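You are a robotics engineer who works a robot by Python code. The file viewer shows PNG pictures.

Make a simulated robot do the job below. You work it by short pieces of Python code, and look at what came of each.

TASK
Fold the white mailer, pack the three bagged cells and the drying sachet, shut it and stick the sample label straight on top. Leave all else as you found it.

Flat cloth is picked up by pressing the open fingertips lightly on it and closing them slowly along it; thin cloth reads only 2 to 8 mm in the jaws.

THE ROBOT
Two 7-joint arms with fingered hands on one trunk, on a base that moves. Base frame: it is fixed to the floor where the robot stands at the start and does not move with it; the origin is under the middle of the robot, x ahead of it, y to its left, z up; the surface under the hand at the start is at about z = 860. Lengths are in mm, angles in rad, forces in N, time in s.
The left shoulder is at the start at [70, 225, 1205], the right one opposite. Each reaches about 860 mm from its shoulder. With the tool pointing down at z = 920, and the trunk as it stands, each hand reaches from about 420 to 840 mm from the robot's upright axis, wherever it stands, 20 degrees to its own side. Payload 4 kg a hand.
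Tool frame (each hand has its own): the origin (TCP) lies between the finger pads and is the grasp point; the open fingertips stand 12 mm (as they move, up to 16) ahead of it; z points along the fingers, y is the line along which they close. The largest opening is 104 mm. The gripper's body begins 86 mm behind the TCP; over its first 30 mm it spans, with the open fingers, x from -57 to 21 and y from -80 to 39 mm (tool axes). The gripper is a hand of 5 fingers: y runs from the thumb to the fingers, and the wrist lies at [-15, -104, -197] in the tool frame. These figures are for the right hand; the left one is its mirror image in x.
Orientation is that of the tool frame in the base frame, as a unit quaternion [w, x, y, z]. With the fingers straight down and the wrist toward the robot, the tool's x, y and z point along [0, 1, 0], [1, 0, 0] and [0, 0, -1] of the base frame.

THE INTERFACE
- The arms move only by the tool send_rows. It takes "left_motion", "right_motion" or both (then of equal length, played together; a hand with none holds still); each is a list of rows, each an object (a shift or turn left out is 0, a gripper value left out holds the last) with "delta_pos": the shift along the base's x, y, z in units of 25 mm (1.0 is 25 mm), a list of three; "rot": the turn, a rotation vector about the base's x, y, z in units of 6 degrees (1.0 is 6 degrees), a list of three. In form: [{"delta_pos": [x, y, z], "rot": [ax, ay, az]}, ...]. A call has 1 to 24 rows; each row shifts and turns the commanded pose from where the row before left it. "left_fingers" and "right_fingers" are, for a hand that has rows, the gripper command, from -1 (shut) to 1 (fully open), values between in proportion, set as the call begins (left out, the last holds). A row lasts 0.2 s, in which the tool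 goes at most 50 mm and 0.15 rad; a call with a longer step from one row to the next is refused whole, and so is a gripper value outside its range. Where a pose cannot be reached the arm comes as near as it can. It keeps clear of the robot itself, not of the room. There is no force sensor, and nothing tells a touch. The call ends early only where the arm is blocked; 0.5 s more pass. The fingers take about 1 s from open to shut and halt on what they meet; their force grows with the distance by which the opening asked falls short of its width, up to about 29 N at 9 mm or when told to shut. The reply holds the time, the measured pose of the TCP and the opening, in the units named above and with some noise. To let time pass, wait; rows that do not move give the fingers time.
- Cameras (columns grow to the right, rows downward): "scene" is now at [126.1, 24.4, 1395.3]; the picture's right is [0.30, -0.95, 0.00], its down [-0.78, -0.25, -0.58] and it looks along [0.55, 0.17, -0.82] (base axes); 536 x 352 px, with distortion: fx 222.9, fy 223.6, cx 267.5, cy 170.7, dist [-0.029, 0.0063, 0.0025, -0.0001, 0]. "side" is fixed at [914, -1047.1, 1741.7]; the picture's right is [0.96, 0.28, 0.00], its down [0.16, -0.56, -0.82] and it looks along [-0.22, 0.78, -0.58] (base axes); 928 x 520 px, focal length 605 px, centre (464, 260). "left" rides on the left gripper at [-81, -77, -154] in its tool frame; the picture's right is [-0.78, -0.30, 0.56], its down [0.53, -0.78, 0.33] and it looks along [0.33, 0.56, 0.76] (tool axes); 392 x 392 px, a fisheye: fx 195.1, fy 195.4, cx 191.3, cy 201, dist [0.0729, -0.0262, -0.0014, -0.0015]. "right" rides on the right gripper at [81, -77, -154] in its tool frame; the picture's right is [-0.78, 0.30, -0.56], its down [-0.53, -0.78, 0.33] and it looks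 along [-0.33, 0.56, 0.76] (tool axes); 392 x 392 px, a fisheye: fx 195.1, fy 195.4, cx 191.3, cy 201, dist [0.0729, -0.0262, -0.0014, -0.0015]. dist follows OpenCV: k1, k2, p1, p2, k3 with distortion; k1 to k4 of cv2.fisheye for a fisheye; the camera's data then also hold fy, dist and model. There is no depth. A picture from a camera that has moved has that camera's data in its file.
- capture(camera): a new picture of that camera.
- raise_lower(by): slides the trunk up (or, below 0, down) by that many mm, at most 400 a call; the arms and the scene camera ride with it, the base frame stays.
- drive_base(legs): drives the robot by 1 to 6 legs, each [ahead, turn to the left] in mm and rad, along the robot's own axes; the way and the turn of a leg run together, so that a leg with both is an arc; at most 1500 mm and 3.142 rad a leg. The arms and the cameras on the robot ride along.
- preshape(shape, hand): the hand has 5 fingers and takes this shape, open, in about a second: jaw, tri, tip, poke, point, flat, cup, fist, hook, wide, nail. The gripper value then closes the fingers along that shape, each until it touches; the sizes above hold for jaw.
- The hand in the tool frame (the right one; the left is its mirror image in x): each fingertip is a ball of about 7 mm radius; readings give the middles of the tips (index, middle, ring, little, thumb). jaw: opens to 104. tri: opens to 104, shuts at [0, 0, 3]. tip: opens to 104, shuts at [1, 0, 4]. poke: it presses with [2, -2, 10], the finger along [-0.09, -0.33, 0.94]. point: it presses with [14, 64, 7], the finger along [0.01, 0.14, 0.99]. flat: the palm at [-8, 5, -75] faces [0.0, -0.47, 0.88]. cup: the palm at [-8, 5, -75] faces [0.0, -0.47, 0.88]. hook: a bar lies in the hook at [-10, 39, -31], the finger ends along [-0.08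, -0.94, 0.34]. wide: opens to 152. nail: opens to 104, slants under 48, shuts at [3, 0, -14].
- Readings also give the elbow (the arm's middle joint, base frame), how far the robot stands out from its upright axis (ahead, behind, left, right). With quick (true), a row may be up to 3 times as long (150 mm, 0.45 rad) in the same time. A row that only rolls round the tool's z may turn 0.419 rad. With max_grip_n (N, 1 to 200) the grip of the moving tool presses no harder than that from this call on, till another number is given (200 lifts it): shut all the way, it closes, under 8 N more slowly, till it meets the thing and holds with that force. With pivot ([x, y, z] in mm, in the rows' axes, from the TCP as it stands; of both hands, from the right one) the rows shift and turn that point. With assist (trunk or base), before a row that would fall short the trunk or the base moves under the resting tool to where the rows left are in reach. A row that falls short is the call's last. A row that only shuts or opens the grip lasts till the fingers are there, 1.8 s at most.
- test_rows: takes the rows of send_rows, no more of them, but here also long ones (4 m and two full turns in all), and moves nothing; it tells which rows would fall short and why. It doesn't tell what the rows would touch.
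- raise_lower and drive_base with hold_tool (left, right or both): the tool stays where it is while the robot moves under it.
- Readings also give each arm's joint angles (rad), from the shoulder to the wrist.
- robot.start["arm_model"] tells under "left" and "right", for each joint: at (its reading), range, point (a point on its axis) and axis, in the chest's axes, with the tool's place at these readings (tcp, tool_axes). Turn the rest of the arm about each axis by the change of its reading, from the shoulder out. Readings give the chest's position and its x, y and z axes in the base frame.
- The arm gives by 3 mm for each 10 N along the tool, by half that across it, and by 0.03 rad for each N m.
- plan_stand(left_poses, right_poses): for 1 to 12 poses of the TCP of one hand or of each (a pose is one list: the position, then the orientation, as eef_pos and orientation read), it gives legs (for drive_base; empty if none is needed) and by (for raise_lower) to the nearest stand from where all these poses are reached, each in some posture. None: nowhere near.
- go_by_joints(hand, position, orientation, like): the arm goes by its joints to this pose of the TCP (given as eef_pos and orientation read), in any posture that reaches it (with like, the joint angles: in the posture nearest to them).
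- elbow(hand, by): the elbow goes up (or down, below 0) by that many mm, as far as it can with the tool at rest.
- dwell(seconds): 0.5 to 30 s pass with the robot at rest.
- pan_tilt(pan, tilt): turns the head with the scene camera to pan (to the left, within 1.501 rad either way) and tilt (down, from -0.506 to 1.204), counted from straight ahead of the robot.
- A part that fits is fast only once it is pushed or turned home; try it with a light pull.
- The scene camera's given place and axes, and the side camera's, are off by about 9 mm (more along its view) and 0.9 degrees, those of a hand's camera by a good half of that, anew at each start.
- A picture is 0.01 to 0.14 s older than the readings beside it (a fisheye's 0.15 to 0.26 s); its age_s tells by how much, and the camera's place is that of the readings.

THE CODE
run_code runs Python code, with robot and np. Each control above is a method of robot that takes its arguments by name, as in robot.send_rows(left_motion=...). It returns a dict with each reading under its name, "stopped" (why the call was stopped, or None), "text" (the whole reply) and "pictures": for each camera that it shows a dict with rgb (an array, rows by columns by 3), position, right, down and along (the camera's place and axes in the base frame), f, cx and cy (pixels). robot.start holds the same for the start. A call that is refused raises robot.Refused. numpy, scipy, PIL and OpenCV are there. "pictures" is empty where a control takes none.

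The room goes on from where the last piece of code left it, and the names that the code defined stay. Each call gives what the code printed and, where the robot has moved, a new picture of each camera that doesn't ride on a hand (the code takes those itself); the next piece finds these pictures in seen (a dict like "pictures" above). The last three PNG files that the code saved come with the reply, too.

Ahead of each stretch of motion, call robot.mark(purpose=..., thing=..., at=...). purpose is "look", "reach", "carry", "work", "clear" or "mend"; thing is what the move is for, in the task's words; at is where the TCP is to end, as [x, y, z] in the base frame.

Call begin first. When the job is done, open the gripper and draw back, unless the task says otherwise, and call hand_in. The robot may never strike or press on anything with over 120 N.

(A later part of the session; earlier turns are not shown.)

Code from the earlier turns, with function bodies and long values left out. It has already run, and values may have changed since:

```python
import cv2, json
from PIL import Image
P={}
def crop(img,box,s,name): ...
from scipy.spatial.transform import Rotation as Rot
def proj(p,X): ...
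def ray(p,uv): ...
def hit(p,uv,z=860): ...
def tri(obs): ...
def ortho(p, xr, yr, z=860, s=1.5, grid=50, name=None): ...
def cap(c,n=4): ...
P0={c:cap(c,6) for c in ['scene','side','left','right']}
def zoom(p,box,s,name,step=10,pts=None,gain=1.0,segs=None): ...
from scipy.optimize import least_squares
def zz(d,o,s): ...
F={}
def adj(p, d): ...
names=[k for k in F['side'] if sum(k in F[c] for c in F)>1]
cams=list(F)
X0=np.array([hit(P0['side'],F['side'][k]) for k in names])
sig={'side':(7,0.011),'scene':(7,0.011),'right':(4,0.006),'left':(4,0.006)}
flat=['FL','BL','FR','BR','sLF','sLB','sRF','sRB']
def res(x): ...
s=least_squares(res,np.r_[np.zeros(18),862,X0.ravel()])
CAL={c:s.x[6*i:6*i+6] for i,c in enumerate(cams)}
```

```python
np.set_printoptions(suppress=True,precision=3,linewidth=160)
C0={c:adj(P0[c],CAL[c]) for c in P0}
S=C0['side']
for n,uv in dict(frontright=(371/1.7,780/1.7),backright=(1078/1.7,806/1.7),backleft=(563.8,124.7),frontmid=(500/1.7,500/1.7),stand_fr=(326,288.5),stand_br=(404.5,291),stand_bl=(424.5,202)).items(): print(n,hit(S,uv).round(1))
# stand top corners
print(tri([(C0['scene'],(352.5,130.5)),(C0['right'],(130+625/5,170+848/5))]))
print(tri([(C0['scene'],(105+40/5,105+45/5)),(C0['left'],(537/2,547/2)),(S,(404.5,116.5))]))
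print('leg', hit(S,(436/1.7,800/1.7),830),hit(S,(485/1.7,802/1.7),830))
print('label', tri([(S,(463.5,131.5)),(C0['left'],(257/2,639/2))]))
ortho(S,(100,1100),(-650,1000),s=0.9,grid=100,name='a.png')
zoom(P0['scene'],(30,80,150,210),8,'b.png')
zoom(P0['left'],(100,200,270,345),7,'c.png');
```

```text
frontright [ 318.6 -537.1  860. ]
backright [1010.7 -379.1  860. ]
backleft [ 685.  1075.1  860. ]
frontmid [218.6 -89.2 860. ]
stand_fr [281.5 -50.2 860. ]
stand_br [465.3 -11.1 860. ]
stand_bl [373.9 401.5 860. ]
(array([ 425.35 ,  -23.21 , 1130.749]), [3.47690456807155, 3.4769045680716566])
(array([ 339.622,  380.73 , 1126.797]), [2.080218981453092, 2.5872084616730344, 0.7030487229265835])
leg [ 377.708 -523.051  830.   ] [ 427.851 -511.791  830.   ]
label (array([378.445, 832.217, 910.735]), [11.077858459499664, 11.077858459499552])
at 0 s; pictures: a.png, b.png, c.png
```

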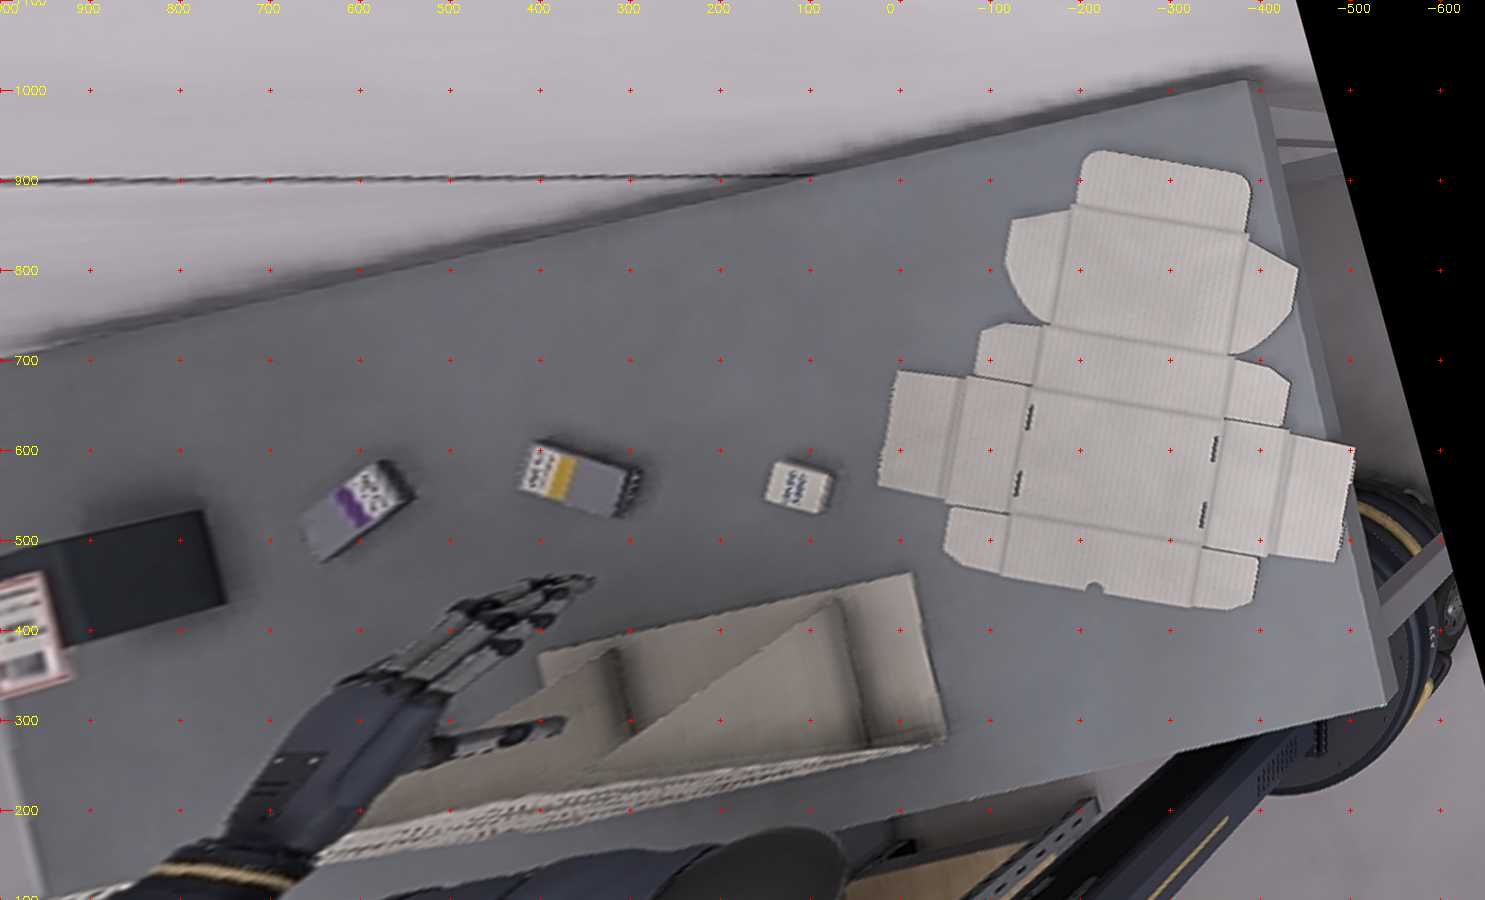

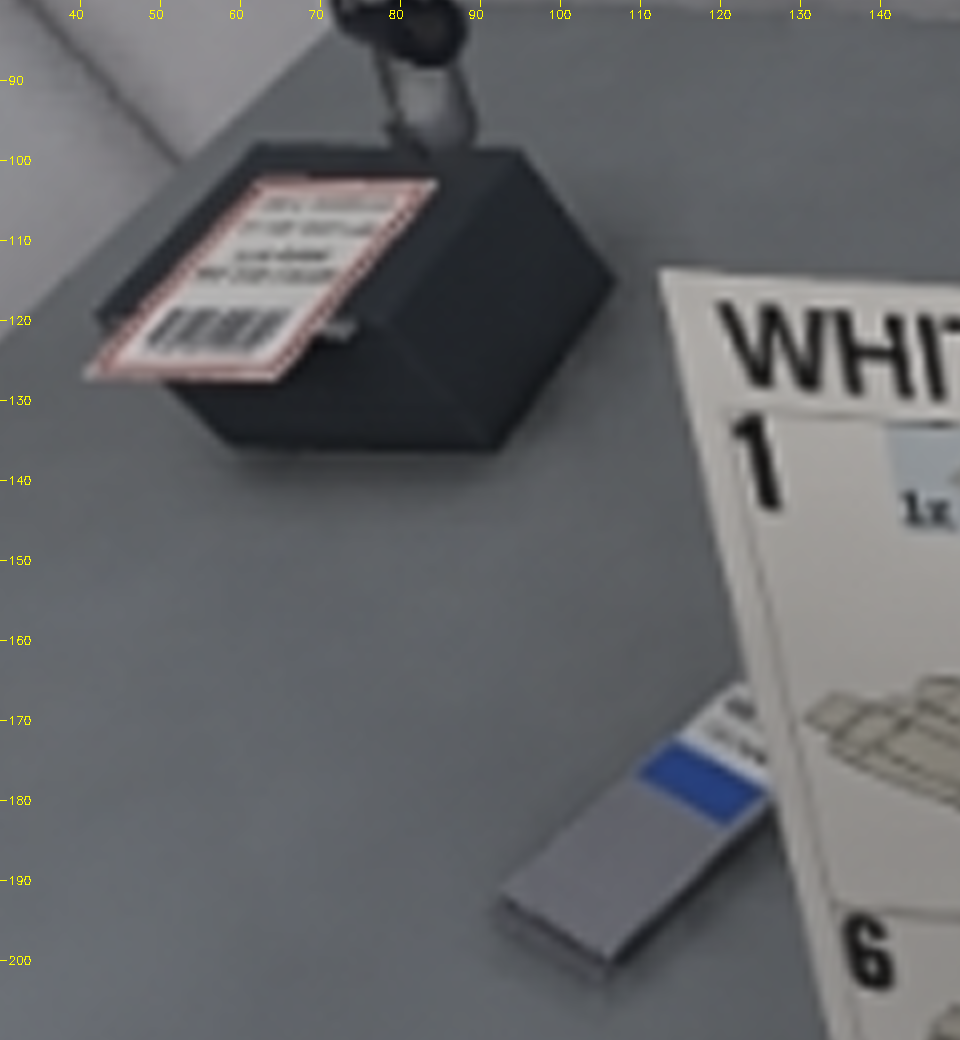

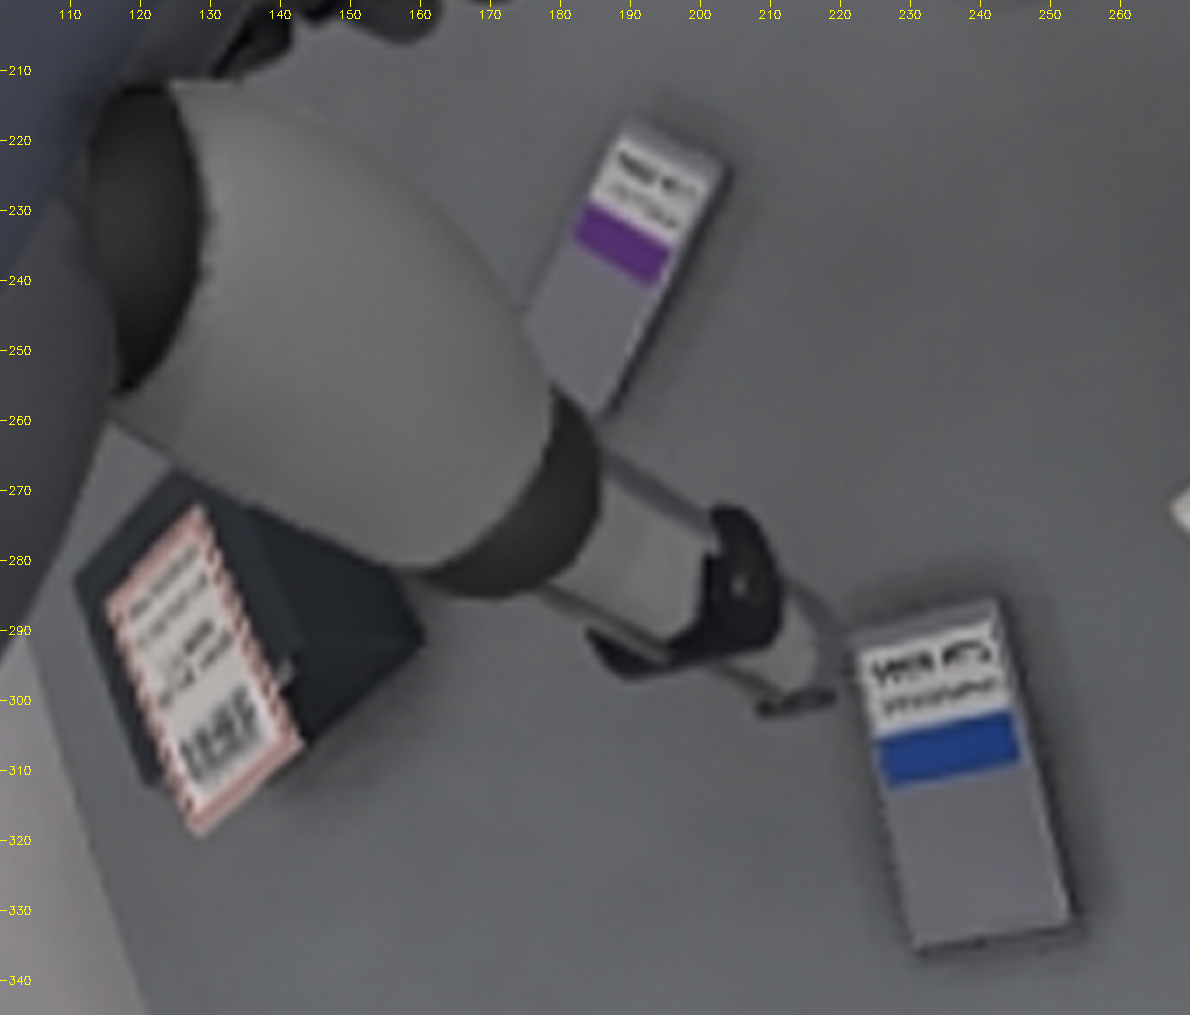

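```python
AM=robot.start['arm_model']
def q2R(q): return Rot.from_quat([q[1],q[2],q[3],q[0]]).as_matrix()
def R2q(R): x,y,z,w=Rot.from_matrix(R).as_quat(); return [float(w),float(x),float(y),float(z)]
def Rv(axis,deg): a=np.asarray(axis,float); return Rot.from_rotvec(a/np.linalg.norm(a)*np.radians(deg)).as_matrix()
def Ryz(y,z):
    z=np.asarray(z,float); z=z/np.linalg.norm(z); y=np.asarray(y,float); y=y-z*(y@z); y/=np.linalg.norm(y); return np.stack([np.cross(y,z),y,z],1)
def rod(a,t):
    K=np.array([[0,-a[2],a[1]],[a[2],0,-a[0]],[-a[1],a[0],0]]); return np.eye(3)+np.sin(t)*K+(1-np.cos(t))*K@K
AMn={h:dict(at=np.array(AM[h]['at']),pt=np.array(AM[h]['point']),ax=np.array(AM[h]['axis'])/np.linalg.norm(AM[h]['axis'],axis=1)[:,None],tcp=np.array(AM[h]['tcp']),R=Ryz(AM[h]['tool_axes'][1],AM[h]['tool_axes'][2]),rng=np.array(AM[h]['range'])) for h in AM}
def fk(h,q):
    m=AMn[h]; R=np.eye(3); t=np.zeros(3); pts=[]; axs=[]
    for i in range(7):
        pts.append(R@m['pt'][i]+t); axs.append(R@m['ax'][i])
        Ri=rod(m['ax'][i],q[i]-m['at'][i]); t=t+R@(m['pt'][i]-Ri@m['pt'][i]); R=R@Ri
    return R@m['tcp']+t,R@m['R'],np.array(pts),np.array(axs)
def ik(h,p,R,q0,it=60,null=0.02):
    m=AMn[h]; q=np.array(q0,float); mid=m['rng'].mean(1); half=(m['rng'][:,1]-m['rng'][:,0])/2
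    for _ in range(it):
        pp,RR,pts,axs=fk(h,q); e=np.r_[(p-pp)/300,Rot.from_matrix(R@RR.T).as_rotvec()]
        J=np.vstack([np.cross(axs,pp-pts).T/300,axs.T]); Ji=J.T@np.linalg.inv(J@J.T+1e-3*np.eye(6))
        g=-((q-mid)/half)**5*null
        dq=Ji@e+(np.eye(7)-Ji@J)@g; n=np.abs(dq).max()
        q=np.clip(q+dq*min(1,0.3/max(n,1e-9)),m['rng'][:,0]+0.03,m['rng'][:,1]-0.03)
        if np.linalg.norm(e)<1e-3 and _>3: break
    pp,RR,pts,axs=fk(h,q)
    return q,np.linalg.norm(p-pp),np.linalg.norm(Rot.from_matrix(R@RR.T).as_rotvec()),pts
ST=dict(robot.start)
def upd(r):
    global ST
    ST.update({k:v for k,v in r.items() if k!='pictures'}); return r
def meas(h): return np.array(ST[h+'_eef_pos'],float),q2R(ST[h+'_orientation'])
CMD={h:meas(h) for h in ['left','right']}
def sync():
    for h in ['left','right']: CMD[h]=meas(h)
# table frame
TA=np.radians(12.8); TO=np.array([318.6,-537.1,0]); RT=Rv([0,0,1],12.8)
def T2W(p): return TO+RT@np.asarray(p,float)
def W2T(p): return (np.asarray(p,float)-TO)@RT
robot.mark(purpose='look',thing='floor beside the table',at=[507,29,1078])
r=upd(robot.pan_tilt(pan=-1.5,tilt=0.95)); print(r['text'])
p=cap('scene',2); zoom(p,(0,0,536,352),2.5,'a.png',step=50)
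ortho(p,(-1300,900),(-1700,300),z=0,s=0.45,grid=200,name='b.png');
```

```text
time: 2.2
left_eef_pos: [400.2, 425.0, 1155.5]
left_orientation: [0.0, 0.708, 0.706, 0.001]
left_finger_gap: 103.7
left_shape: jaw
left_fingertips: [[-6.0, 58.5, 2.8], [10.9, 58.3, 3.9], [27.4, 59.7, 0.3], [43.3, 57.1, -18.7], [0.9, -59.6, 2.1]]
left_joint angles: [0.068, 1.354, 0.639, 2.131, 1.443, -1.709, 0.426]
left_elbow: [90.9, 550.1, 1144.4]
right_eef_pos: [507.0, 29.2, 1078.5]
right_orientation: [0.0, 0.707, 0.707, 0.0]
right_finger_gap: 103.7
right_shape: jaw
right_fingertips: [[6.1, 58.1, 3.6], [-10.7, 59.2, 4.6], [-27.6, 58.6, 0.4], [-43.0, 56.9, -19.4], [-0.1, -59.5, 1.8]]
right_joint angles: [1.499, 0.237, -1.274, 1.855, -2.229, 1.822, -1.717]
right_elbow: [396.1, -282.6, 1186.7]
trunk travel left (down, up): [-700.0, 240.0]
robot x, y, heading: [-0.6, 1.3, 0.001]
stands out: [584.0, 270.0, 620.0, 346.0]
chest position: [0.3, 0.9, 1204.6]
chest axes: [[1.0, 0.0, -0.0001], [0.0, 1.0, -0.0002], [0.0001, 0.0002, 1.0]]
head pan, tilt: [-1.497, 0.951]
at 2 s; pictures: scene, side, a.png, b.png
```

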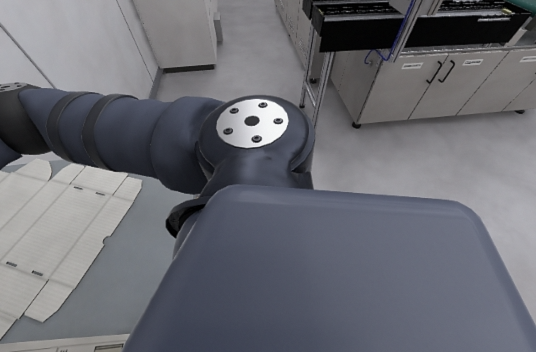

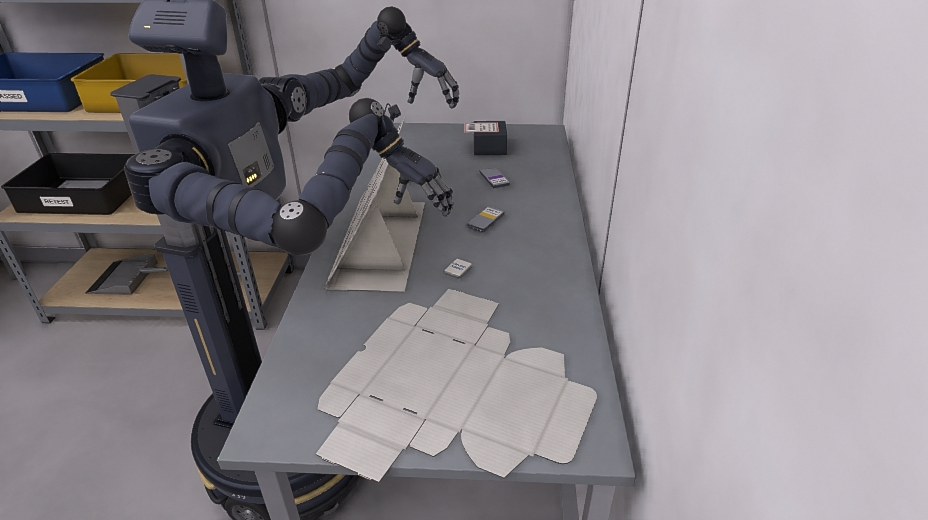

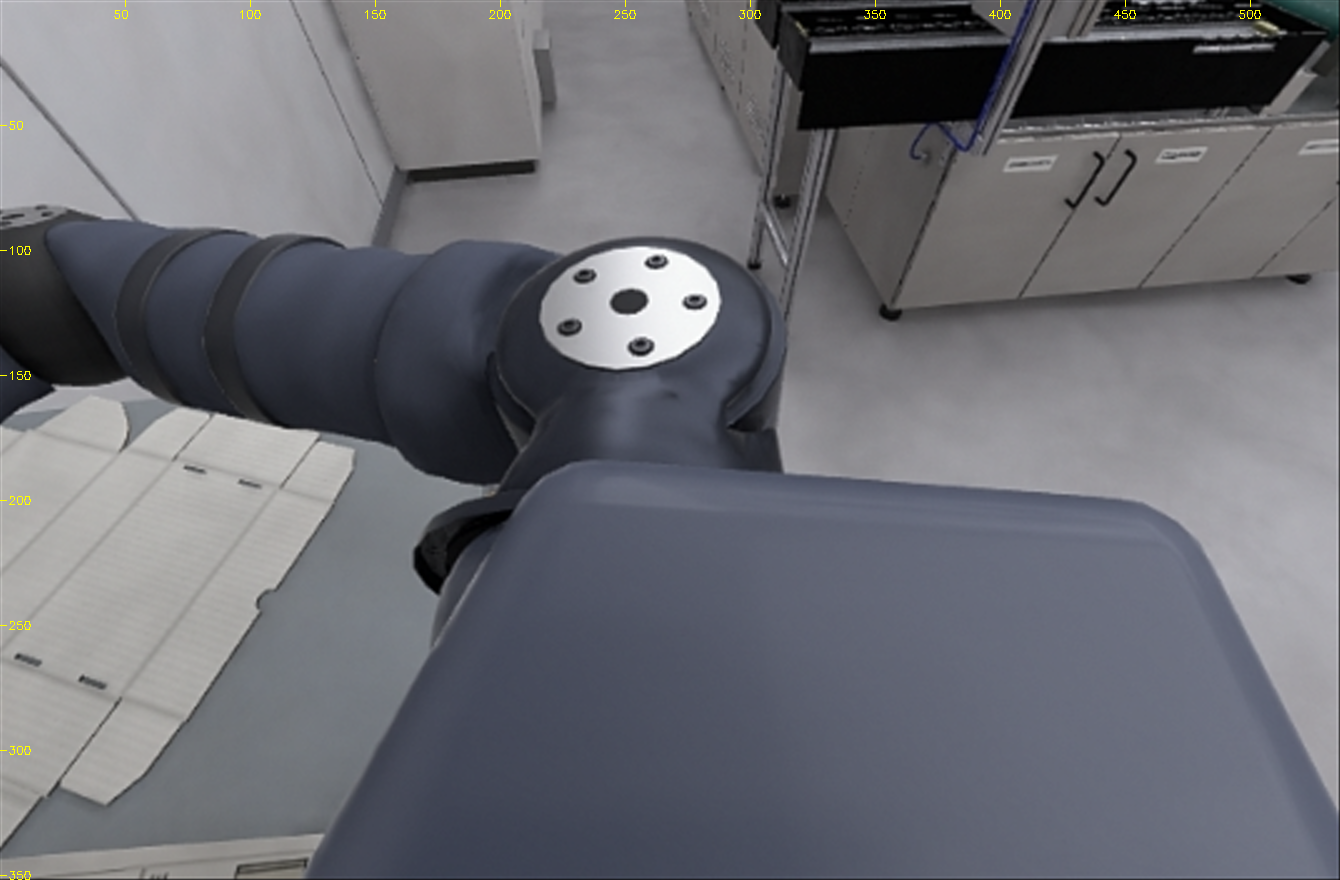

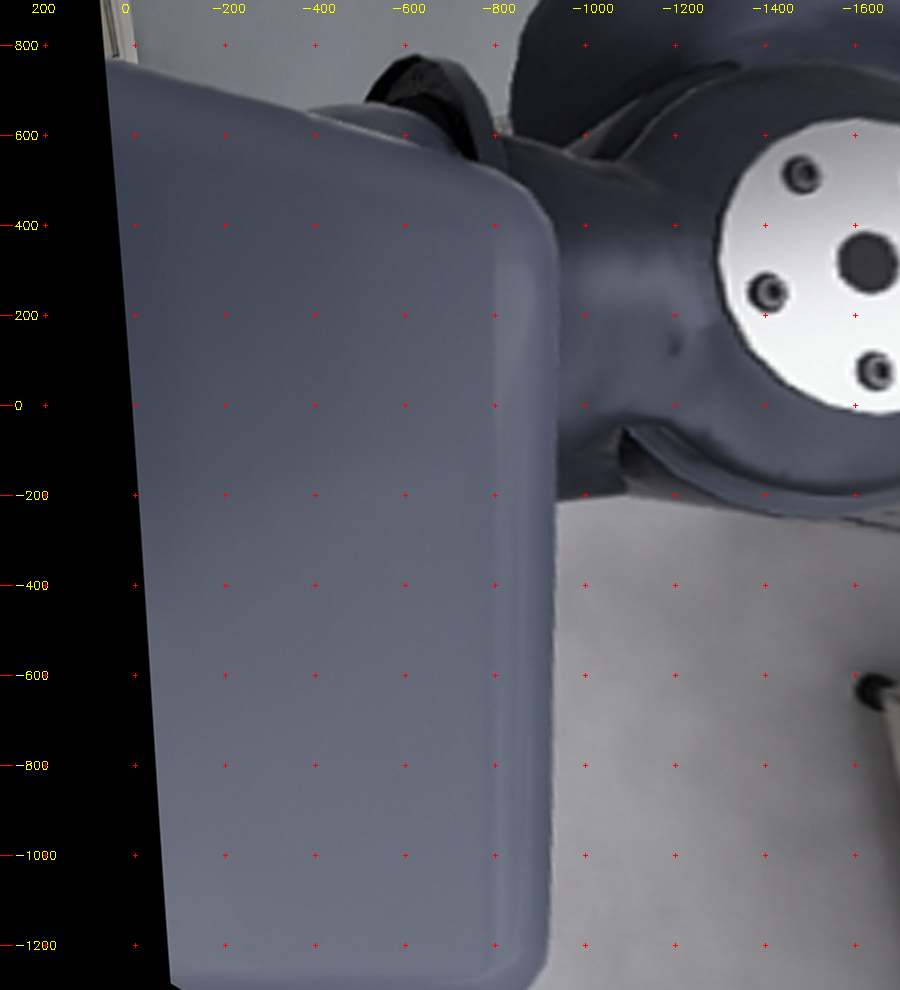

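```python
ps=adj(p,CAL['scene']); P_right=ps
foot=hit(ps,(301,107),0); print('far leg',foot,W2T(foot))
d=ray(ps,(314.5,125)); o=ps['position']
tf=W2T(foot); dT=d@RT; oT=W2T(o); k=(tf[0]-oT[0])/dT[0]; near=oT+k*dT; print('near leg T',near,T2W(near))
for uv in [(320,51),(323,15),(395,60),(410,5)]:
    dT=ray(ps,uv)@RT; k=(near[1]-oT[1])/dT[1]; print(uv,T2W(oT+k*dT))
a=ortho(C0['right'],(-900,900),(-1700,300),z=0,s=0.38,grid=200); b=ortho(C0['side'],(-900,900),(-1700,300),z=0,s=0.38,grid=200)
Image.fromarray(np.hstack([a,b])).save('a.png')
zoom(P0['right'],(0,0,392,392),3,'b.png',step=20,gain=1.3)
print('shelf leg',hit(S,(262,328),0),hit(S,(46,322),0))
```

```text
far leg [ -114.519 -1872.964     0.   ] [ -718.315 -1206.71      0.   ]
near leg T [-718.315 -796.311  139.511] [ -205.442 -1472.764   139.511]
(320, 51) [ -139.776 -1457.845   737.057]
(323, 15) [ -120.937 -1453.565   927.757]
(395, 60) [ -648.984 -1573.534   649.471]
(410, 5) [ -589.959 -1560.124   958.204]
shelf leg [-484.564  605.261    0.   ] [-1433.093   391.635     0.   ]
at 2 s; pictures: a.png, b.png
```

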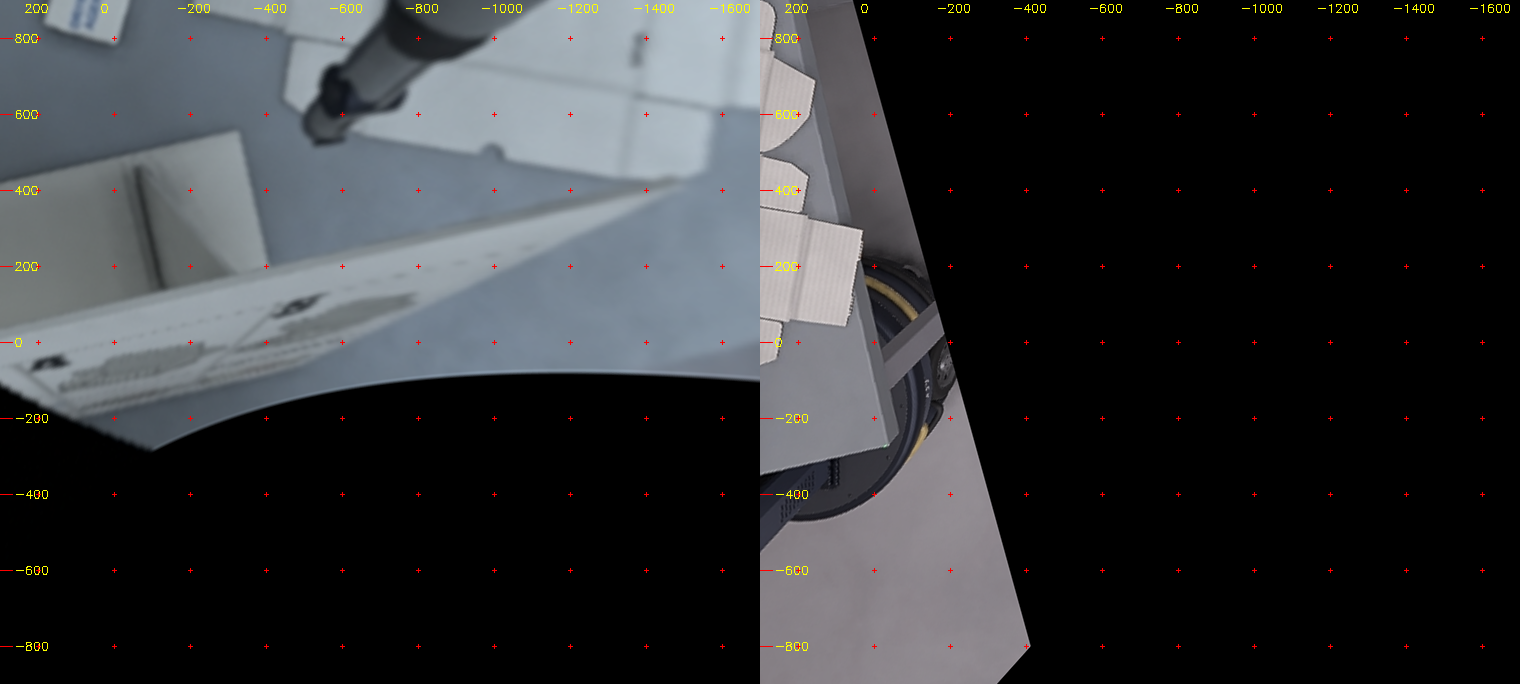

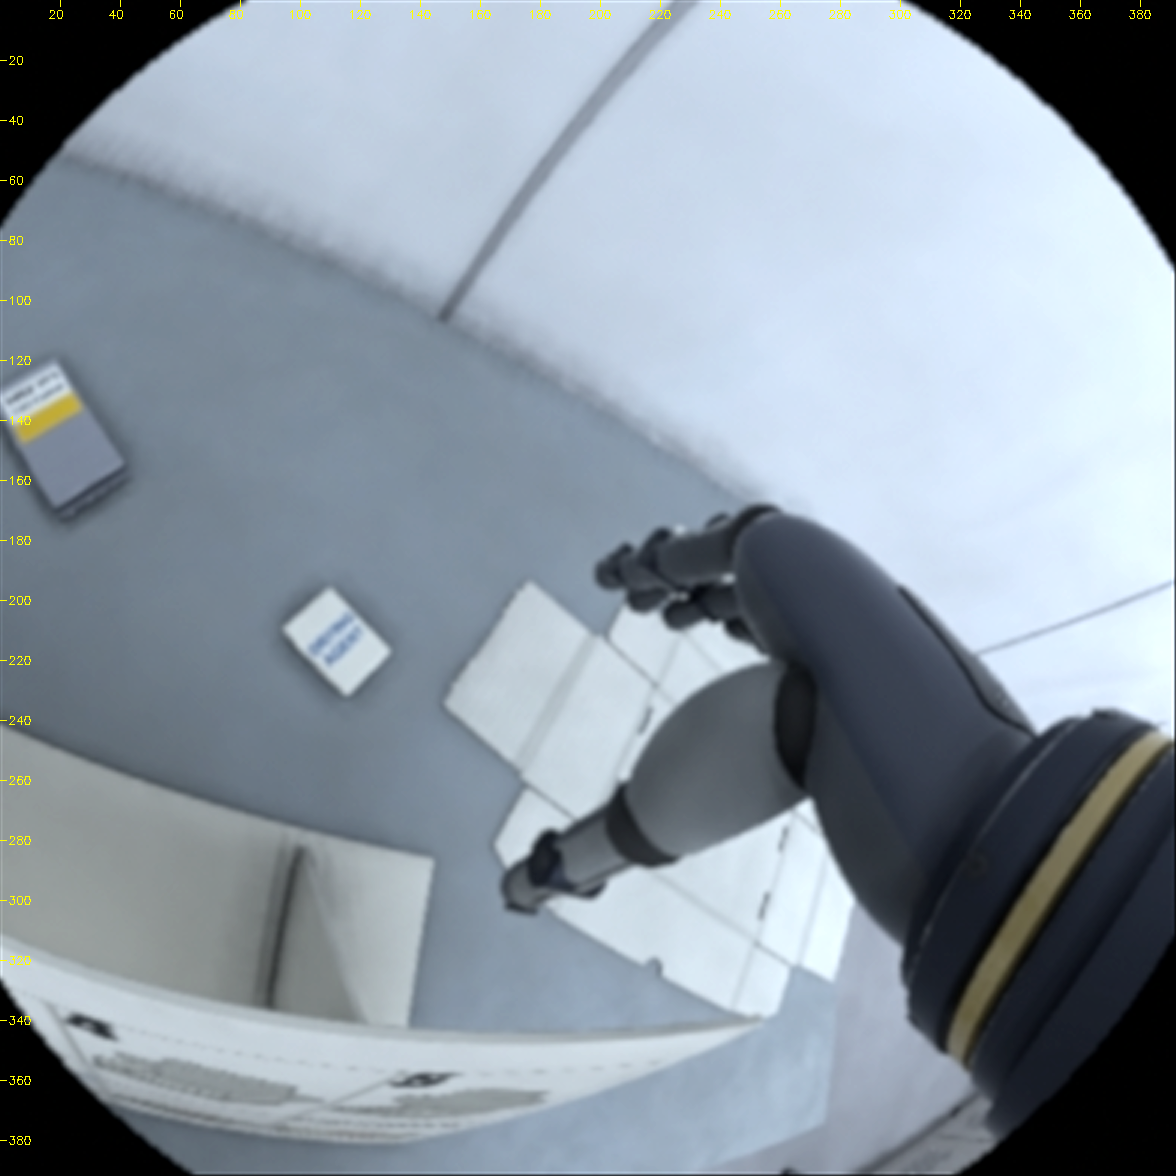

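```python
pR,RR=meas('right'); pL,RL=meas('left')
tipsR=np.array(ST['right_fingertips'])@RR.T+pR; tipsL=np.array(ST['left_fingertips'])@RL.T+pL
wr=RR@np.array([-15,-104,-197])+pR
# tool-plane rectification of the side picture
def planeview(p,o,ex,ey,xr,yr,s,name=None,grid=20,gain=1.0):
    xs=np.arange(xr[0],xr[1],1/s); ys=np.arange(yr[1],yr[0],-1/s); X,Y=np.meshgrid(xs,ys)
    W=np.asarray(o,float)+X[...,None]*np.asarray(ex,float)+Y[...,None]*np.asarray(ey,float)
    uv=np.nan_to_num(proj(p,W),nan=-1e3).astype(np.float32)
    im=np.clip(cv2.remap(p['rgb'],uv[...,0],uv[...,1],cv2.INTER_CUBIC)*float(gain),0,255).astype(np.uint8).copy()
    if grid:
        gx=range(int(np.ceil(xr[0]/grid))*grid,int(xr[1])+1,grid); gy=range(int(np.ceil(yr[0]/grid))*grid,int(yr[1])+1,grid)
        for x in gx:
            cv2.putText(im,str(x),(int((x-xr[0])*s)-12,12),0,0.38,(255,255,0),1)
            for y in gy: cv2.drawMarker(im,(int(round((x-xr[0])*s)),int(round((yr[1]-y)*s))),(255,0,0),cv2.MARKER_CROSS,5,1)
        for y in gy: cv2.putText(im,str(y),(2,int((yr[1]-y)*s)+4),0,0.38,(255,255,0),1)
    if name: Image.fromarray(im).save(name)
    return im
zoom(C0['side'],(340,90,470,225),8,'a.png',pts=proj(C0['side'],np.vstack([tipsR,wr,tipsL])),gain=1.5)
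a=planeview(C0['side'],pR+RR@[-28,0,0],RR[:,1],-RR[:,2],(-160,120),(-40,260),3,gain=1.5)
b=planeview(C0['side'],pL+RL@[-6,0,0],RL[:,1],-RL[:,2],(-160,120),(-40,260),3,gain=1.5)
Image.fromarray(np.hstack([a,b])).save('b.png')
a=planeview(C0['left'],pL+RL@[-3,0,0],RL[:,1],-RL[:,2],(-120,100),(-30,170),3.5,gain=1.8)
b=planeview(C0['right'],pR+RR@[3,0,0],RR[:,1],-RR[:,2],(-120,100),(-30,170),3.5,gain=1.5)
Image.fromarray(np.hstack([a,b])).save('c.png')
```

```text
at 2 s; pictures: a.png, b.png, c.png
```

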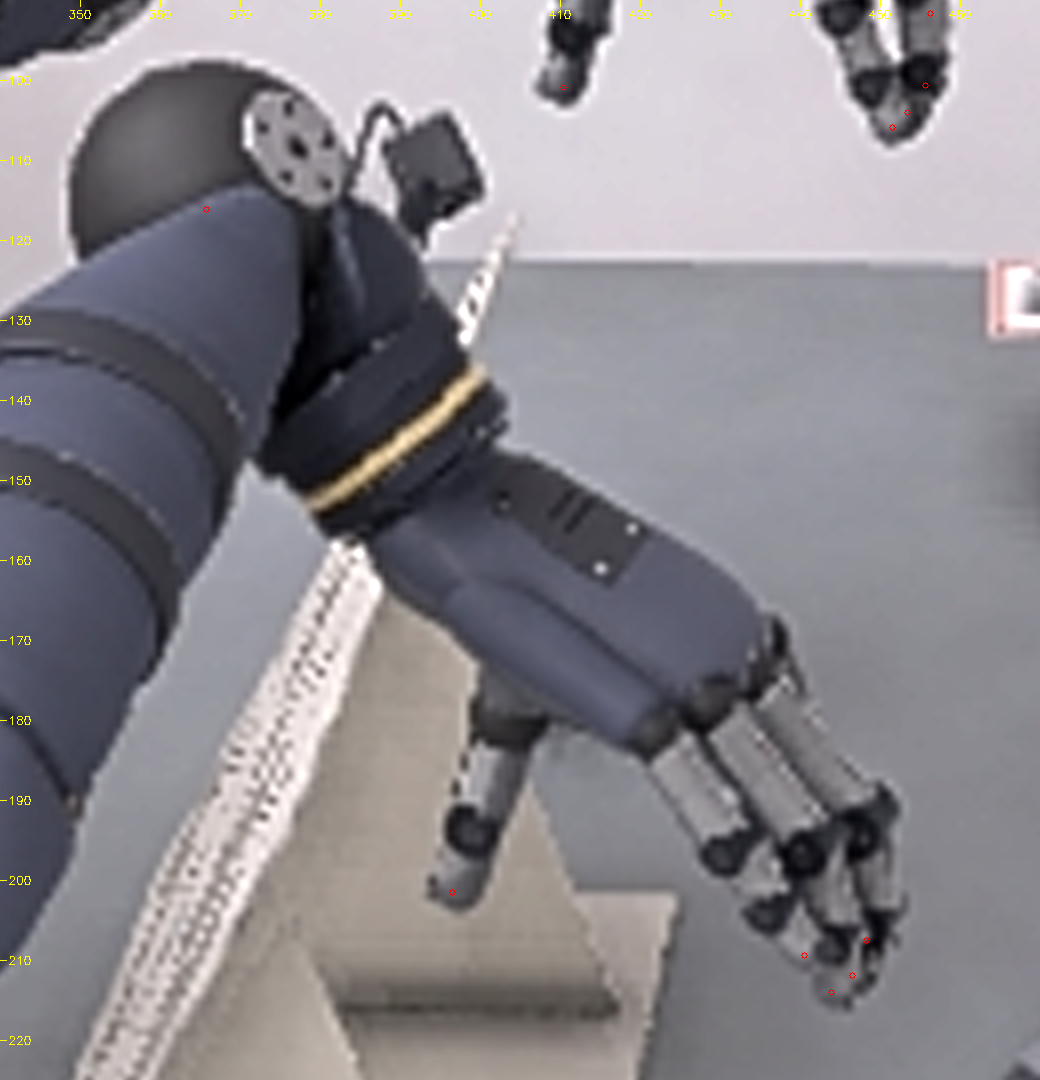

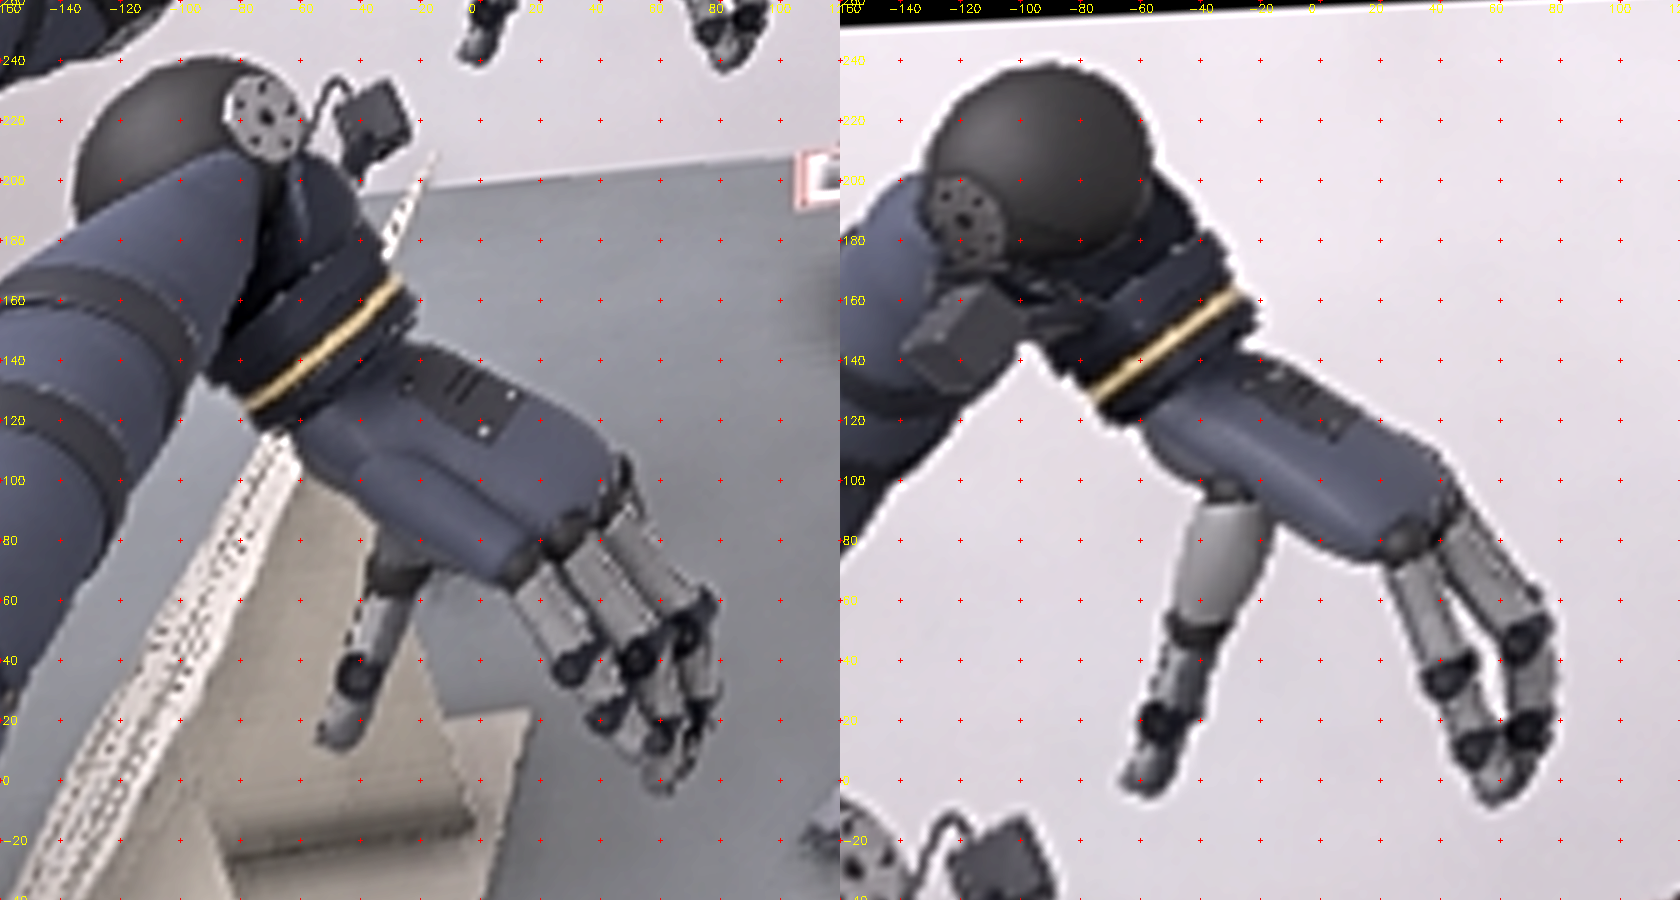

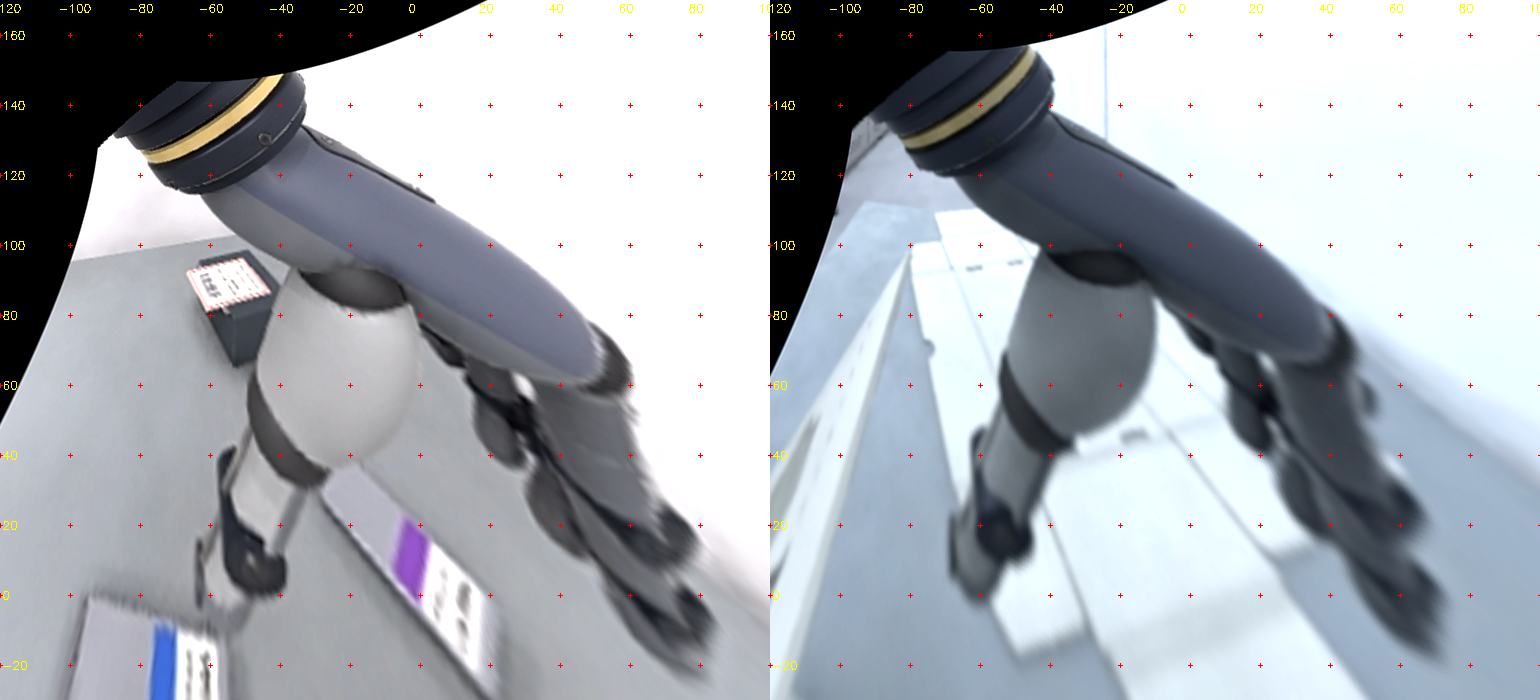

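```python
U,V,Wv=np.eye(3)
def mir(h,p): p=np.array(p,float); 
def pose_from(pt_tool,pt_world,R): return np.asarray(pt_world,float)-R@np.asarray(pt_tool,float),R
def Rfd(fdir_tool,pn_tool,fdir,pn):
    A=Ryz(pn_tool,fdir_tool); B=Ryz(pn,fdir); return B@A.T
fl_d=np.array([0,.88,.47]); fl_n=np.array([0,-.47,.88]); fl_tip=np.array([-11,106,-19.])
def keyposes():
    K=[]
    for a in [0,55,110]:
        Rr=Rv(-V,a); K.append(('right',f'back{a}')+pose_from(fl_tip,np.array([71,0,0])+Rr@[60,-88,-8],Rr@Rfd(fl_d,fl_n,V,Wv)))
    for a in [0,55,110]:
        Rr=Rv(V,a); K.append(('right',f'front{a}')+pose_from(fl_tip,np.array([-71,0,0])+Rr@[-50,-40,-8],Rr@Rfd(fl_d,fl_n,V+0.5*U,-Wv)))
    K.append(('right','ears',np.array([0,-150,40.]),Ryz(U,V-0.4*Wv)))
    K.append(('right','ears2',np.array([0,-85,40.]),Ryz(U,V-0.4*Wv)))
    K.append(('right','flap0')+pose_from([-11,84,-13],[0,-225,-9],Ryz(Wv+V,0.74*V-0.67*Wv)))
    K.append(('right','flap90')+pose_from([-11,84,-13],[0,-118,115],Ryz(Wv+V,0.5*V-0.87*Wv)))
    K.append(('right','pinch',np.array([-10,-106,25.]),Ryz(V,-Wv)))
    K.append(('left','hold',np.array([-30,30,12.]),Ryz(U,-Wv)))
    K.append(('left','hold2',np.array([20,50,12.]),Ryz(U,-Wv)))
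    return K
BC=np.array([68,76,860.])
def evalstand(x,y,hd,dz,verbose=False):
    Rb=Rv(Wv,hd); ch=np.array([x,y,1204.6+dz]); worst=9; out=[]
    Ks=[(h,n,BC+p,R) for h,n,p,R in keyposes()]
    Rb0=Rv(Wv,-22); Ks.append(('left','drag',np.array([324,229,860.])+Rb0@[-30,30,12.],Rb0@Ryz(U,-Wv)))
    for h,n,p,R in Ks:
        best=None; m=AMn[h]; sg=1 if h=='left' else -1
        for q0 in ([0.5,0.9,sg*0.6,1.5,sg*1.4,-sg*1.2,0],[0.6,0.5,0,1.3,0,0,0],[0.5,0.9,sg*0.9,1.5,0,sg*0.8,0],[0.5,0.7,sg*0.5,1.3,-sg*1.5,sg*1.,0]):
            q,ep,er,pts=ik(h,(p-ch)@Rb,Rb.T@R,q0,it=50,null=0.1)
            mg=min((q-m['rng'][:,0]).min(),(m['rng'][:,1]-q).min())-ep/20-er*10
            if best is None or mg>best[0]: best=(mg,q,pts)
        worst=min(worst,best[0]); out.append((n,round(best[0],2)))
        if verbose: print(h,n,round(best[0],2),best[1].round(2),'elbow',(Rb@best[2][3]+ch).round(),'wrist',(Rb@best[2][5]+ch).round())
    return worst,out
for (x,y,hd,dz) in [(-350,-330,45,0),(-350,-330,45,-80),(-400,-250,40,-50),(-450,-150,30,-50),(-300,-380,50,-50)]:
    print((x,y,hd,dz),evalstand(x,y,hd,dz))
```

```text
(-350, -330, 45, 0) (np.float64(-9.528401803636251), [('back0', np.float64(0.57)), ('back55', np.float64(0.52)), ('back110', np.float64(0.8)), ('front0', np.float64(0.5)), ('front55', np.float64(0.24)), ('front110', np.float64(0.57)), ('ears', np.float64(0.29)), ('ears2', np.float64(0.4)), ('flap0', np.float64(0.71)), ('flap90', np.float64(0.23)), ('pinch', np.float64(0.56)), ('hold', np.float64(0.74)), ('hold2', np.float64(0.63)), ('drag', np.float64(-9.53))])
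(-350, -330, 45, -80) (np.float64(-9.023107265559975), [('back0', np.float64(0.61)), ('back55', np.float64(0.54)), ('back110', np.float64(0.62)), ('front0', np.float64(0.28)), ('front55', np.float64(0.1)), ('front110', np.float64(0.43)), ('ears', np.float64(0.09)), ('ears2', np.float64(0.26)), ('flap0', np.float64(0.44)), ('flap90', np.float64(0.11)), ('pinch', np.float64(0.5)), ('hold', np.float64(0.61)), ('hold2', np.float64(0.64)), ('drag', np.float64(-9.02))])
(-400, -250, 40, -50) (np.float64(-8.282660664303503), [('back0', np.float64(0.71)), ('back55', np.float64(0.46)), ('back110', np.float64(0.75)), ('front0', np.float64(0.22)), ('front55', np.float64(0.07)), ('front110', np.float64(0.52)), ('ears', np.float64(0.15)), ('ears2', np.float64(0.26)), ('flap0', np.float64(0.68)), ('flap90', np.float64(0.24)), ('pinch', np.float64(0.49)), ('hold', np.float64(0.59)), ('hold2', np.float64(0.55)), ('drag', np.float64(-8.28))])
(-450, -150, 30, -50) (np.float64(-6.295041606307611), [('back0', np.float64(0.56)), ('back55', np.float64(0.43)), ('back110', np.float64(0.61)), ('front0', np.float64(0.17)), ('front55', np.float64(0.13)), ('front110', np.float64(0.68)), ('ears', np.float64(0.27)), ('ears2', np.float64(0.32)), ('flap0', np.float64(0.96)), ('flap90', np.float64(0.46)), ('pinch', np.float64(0.59)), ('hold', np.float64(0.52)), ('hold2', np.float64(0.53)), ('drag', np.float64(-6.3))])
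(-300, -380, 50, -50) (np.float64(-9.167832335585144), [('back0', np.float64(0.69)), ('back55', np.float64(0.63)), ('back110', np.float64(0.56)), ('front0', np.float64(0.48)), ('front55', np.float64(0.2)), ('front110', np.float64(0.43)), ('ears', np.float64(0.18)), ('ears2', np.float64(0.35)), ('flap0', np.float64(0.44)), ('flap90', np.float64(0.08)), ('pinch', np.float64(0.51)), ('hold', np.float64(0.75)), ('hold2', np.float64(0.71)), ('drag', np.float64(-9.17))])
at 2 s; pictures: none, as the robot has not moved
```

```python
from scipy.interpolate import CubicSpline, PchipInterpolator
from scipy.spatial.transform import Slerp, RotationSpline
def ang(Ra,Rb): return np.linalg.norm(Rot.from_matrix(Rb@Ra.T).as_rotvec())
def path(wps,v=30,w=0.12,n=None,smooth=True,ease=True):
    """poses (one a row) through waypoints [(p,R),...]; v mm a row, w rad a row"""
    ps=np.array([a for a,b in wps],float); Rs=[b for a,b in wps]
    c=np.array([max(np.linalg.norm(ps[i+1]-ps[i])/v,ang(Rs[i],Rs[i+1])/w,1e-3) for i in range(len(ps)-1)]); s=np.r_[0,np.cumsum(c)]
    f=PchipInterpolator(s,ps) if smooth and len(ps)>2 else (lambda t:np.stack([np.interp(t,s,ps[:,k]) for k in range(3)],-1))
    sl=Slerp(s,Rot.from_matrix(np.array(Rs)))
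    if n is None: n=max(1,int(np.ceil(s[-1]-1e-6))+(1 if ease and s[-1]>2 else 0))
    while True:
        wt=np.ones(n)
        if ease and n>2: wt[0]=wt[-1]=0.5
        t=np.minimum(np.cumsum(wt)/wt.sum()*s[-1],s[-1]); out=list(zip(f(t),sl(t).as_matrix()))
        pr=[wps[0]]+out
        if all(np.linalg.norm(pr[i+1][0]-pr[i][0])<49 and ang(pr[i][1],pr[i+1][1])<0.147 for i in range(n)): return out
        n+=1
def torows(start,poses):
    rows=[]; p0,R0=start
    for p,R in poses:
        rows.append({'delta_pos':[float(x) for x in (p-p0)/25],'rot':[float(x) for x in np.degrees(Rot.from_matrix(R@R0.T).as_rotvec())/6]}); p0,R0=p,R
    return rows
def status(hs=('left','right')):
    for h in hs:
        p,R=meas(h); pc,Rc=CMD[h]
        print(h,'T',W2T(p).round(1),'err',((p-pc)@RT).round(1),'rot',np.degrees(Rot.from_matrix(R@Rc.T).as_rotvec()@RT).round(1),'gap',ST[h+'_finger_gap'],'elbowT',W2T(ST[h+'_elbow']).round(),'q',np.round(ST[h+'_joint angles'],2))
def play(left=None,right=None,lf=None,rf=None,quiet=False,**kw):
    M={h:list(x) for h,x in (('left',left),('right',right)) if x is not None}
    n=max(len(x) for x in M.values())
    for h in M: M[h]+=[M[h][-1]]*(n-len(M[h]))
    k=int(np.ceil(n/24)); per=int(np.ceil(n/k))
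    for i in range(0,n,per):
        a=dict(kw)
        for h in M: a[h+'_motion']=torows(CMD[h],M[h][i:i+per])
        if lf is not None: a['left_fingers']=float(lf)
        if rf is not None: a['right_fingers']=float(rf)
        r=upd(robot.send_rows(**a))
        for h in M: CMD[h]=M[h][i:i+per][-1]
        if r['stopped']:
            print('STOPPED',r['stopped']); print(r['text']); status(list(M))
            for h in M: CMD[h]=meas(h)
            return False
    extra=[l for l in r['text'].split('\n') if not any(l.startswith(s) for s in ('time','left_','right_','trunk','robot x','stands','chest','head'))]
    if extra: print(extra)
    if not quiet: print('t',ST['time'],'rows',n); status(list(M))
    return True
def test(left=None,right=None):
    a={}
    M={h:list(x) for h,x in (('left',left),('right',right)) if x is not None}
    n=max(len(x) for x in M.values())
    idx=np.unique(np.round(np.linspace(0,n-1,min(n,24))).astype(int))
    for h in M:
        M[h]+=[M[h][-1]]*(n-len(M[h])); a[h+'_motion']=torows(CMD[h],[M[h][i] for i in idx])
    r=robot.test_rows(**a); print(r['text'][:900]); return r
def go(h,*wps,**kw): return path([CMD[h]]+list(wps),**kw)
def Rdown(yaw): a=np.radians(yaw); return Ryz([np.cos(a),np.sin(a),0],[0,0,-1])
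Rd=Rdown(-54)
pth=go('right',(np.array([545,-130,1075.]),Rdown(-25)),(np.array([584,-242,960.]),Rd),v=35)
test(right=pth)
```

```text
every row is in reach
right fingertips at the last pose, as now bent (base frame): [[624.0, -286.0, 957.0], [611.0, -297.0, 956.0], [597.0, -307.0, 960.0], [584.0, -314.0, 979.0], [550.0, -195.0, 958.0]]
at 2 s; pictures: scene, side
```

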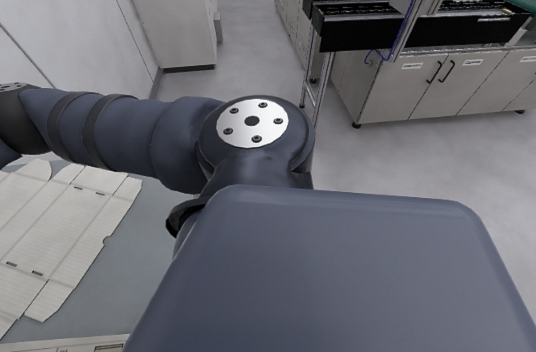

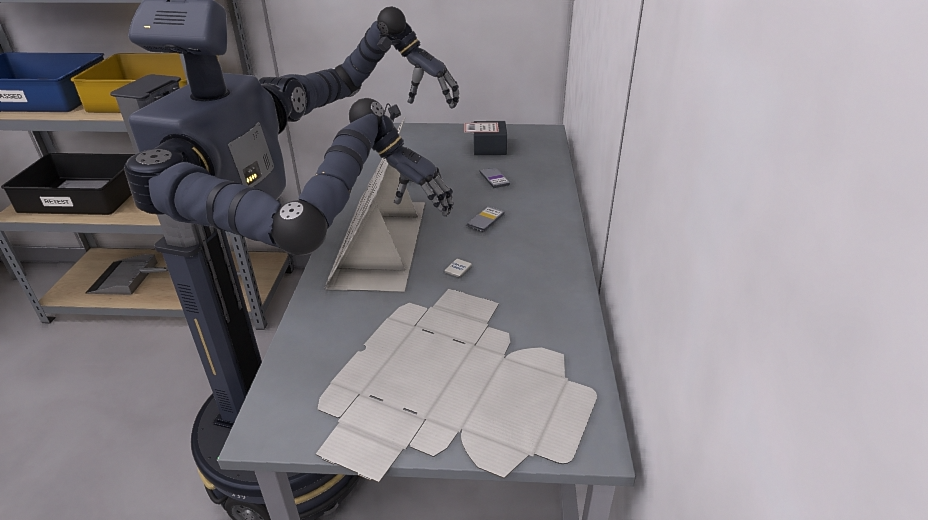

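```python
robot.mark(purpose='look',thing='white mailer',at=[507,29,1078])
upd(robot.pan_tilt(pan=-0.6,tilt=0.95))
robot.mark(purpose='reach',thing='white mailer',at=[584,-242,872])
play(right=pth)
P1={c:cap(c,4) for c in ['scene','side','right']}
zoom(P1['right'],(0,0,392,392),3.5,'a.png',step=20)
ortho(adj(P1['right'],CAL['right']),(400,960),(-550,50),z=862,s=2,name='b.png');
```

```text
["right joints allow a turn about the tool's z of: [4.538, -1.396]"]
t 6.5 rows 11
right T [323.2 227.5 960.1] err [-0.9 -1.4  0.1] rot [ 0.1 -0.2  0. ] gap 103.9 elbowT [  41.  106. 1182.] q [ 1.49  0.7  -1.61  1.73 -2.24  1.74 -1.2 ]
at 6 s; pictures: scene, side, a.png, b.png
```

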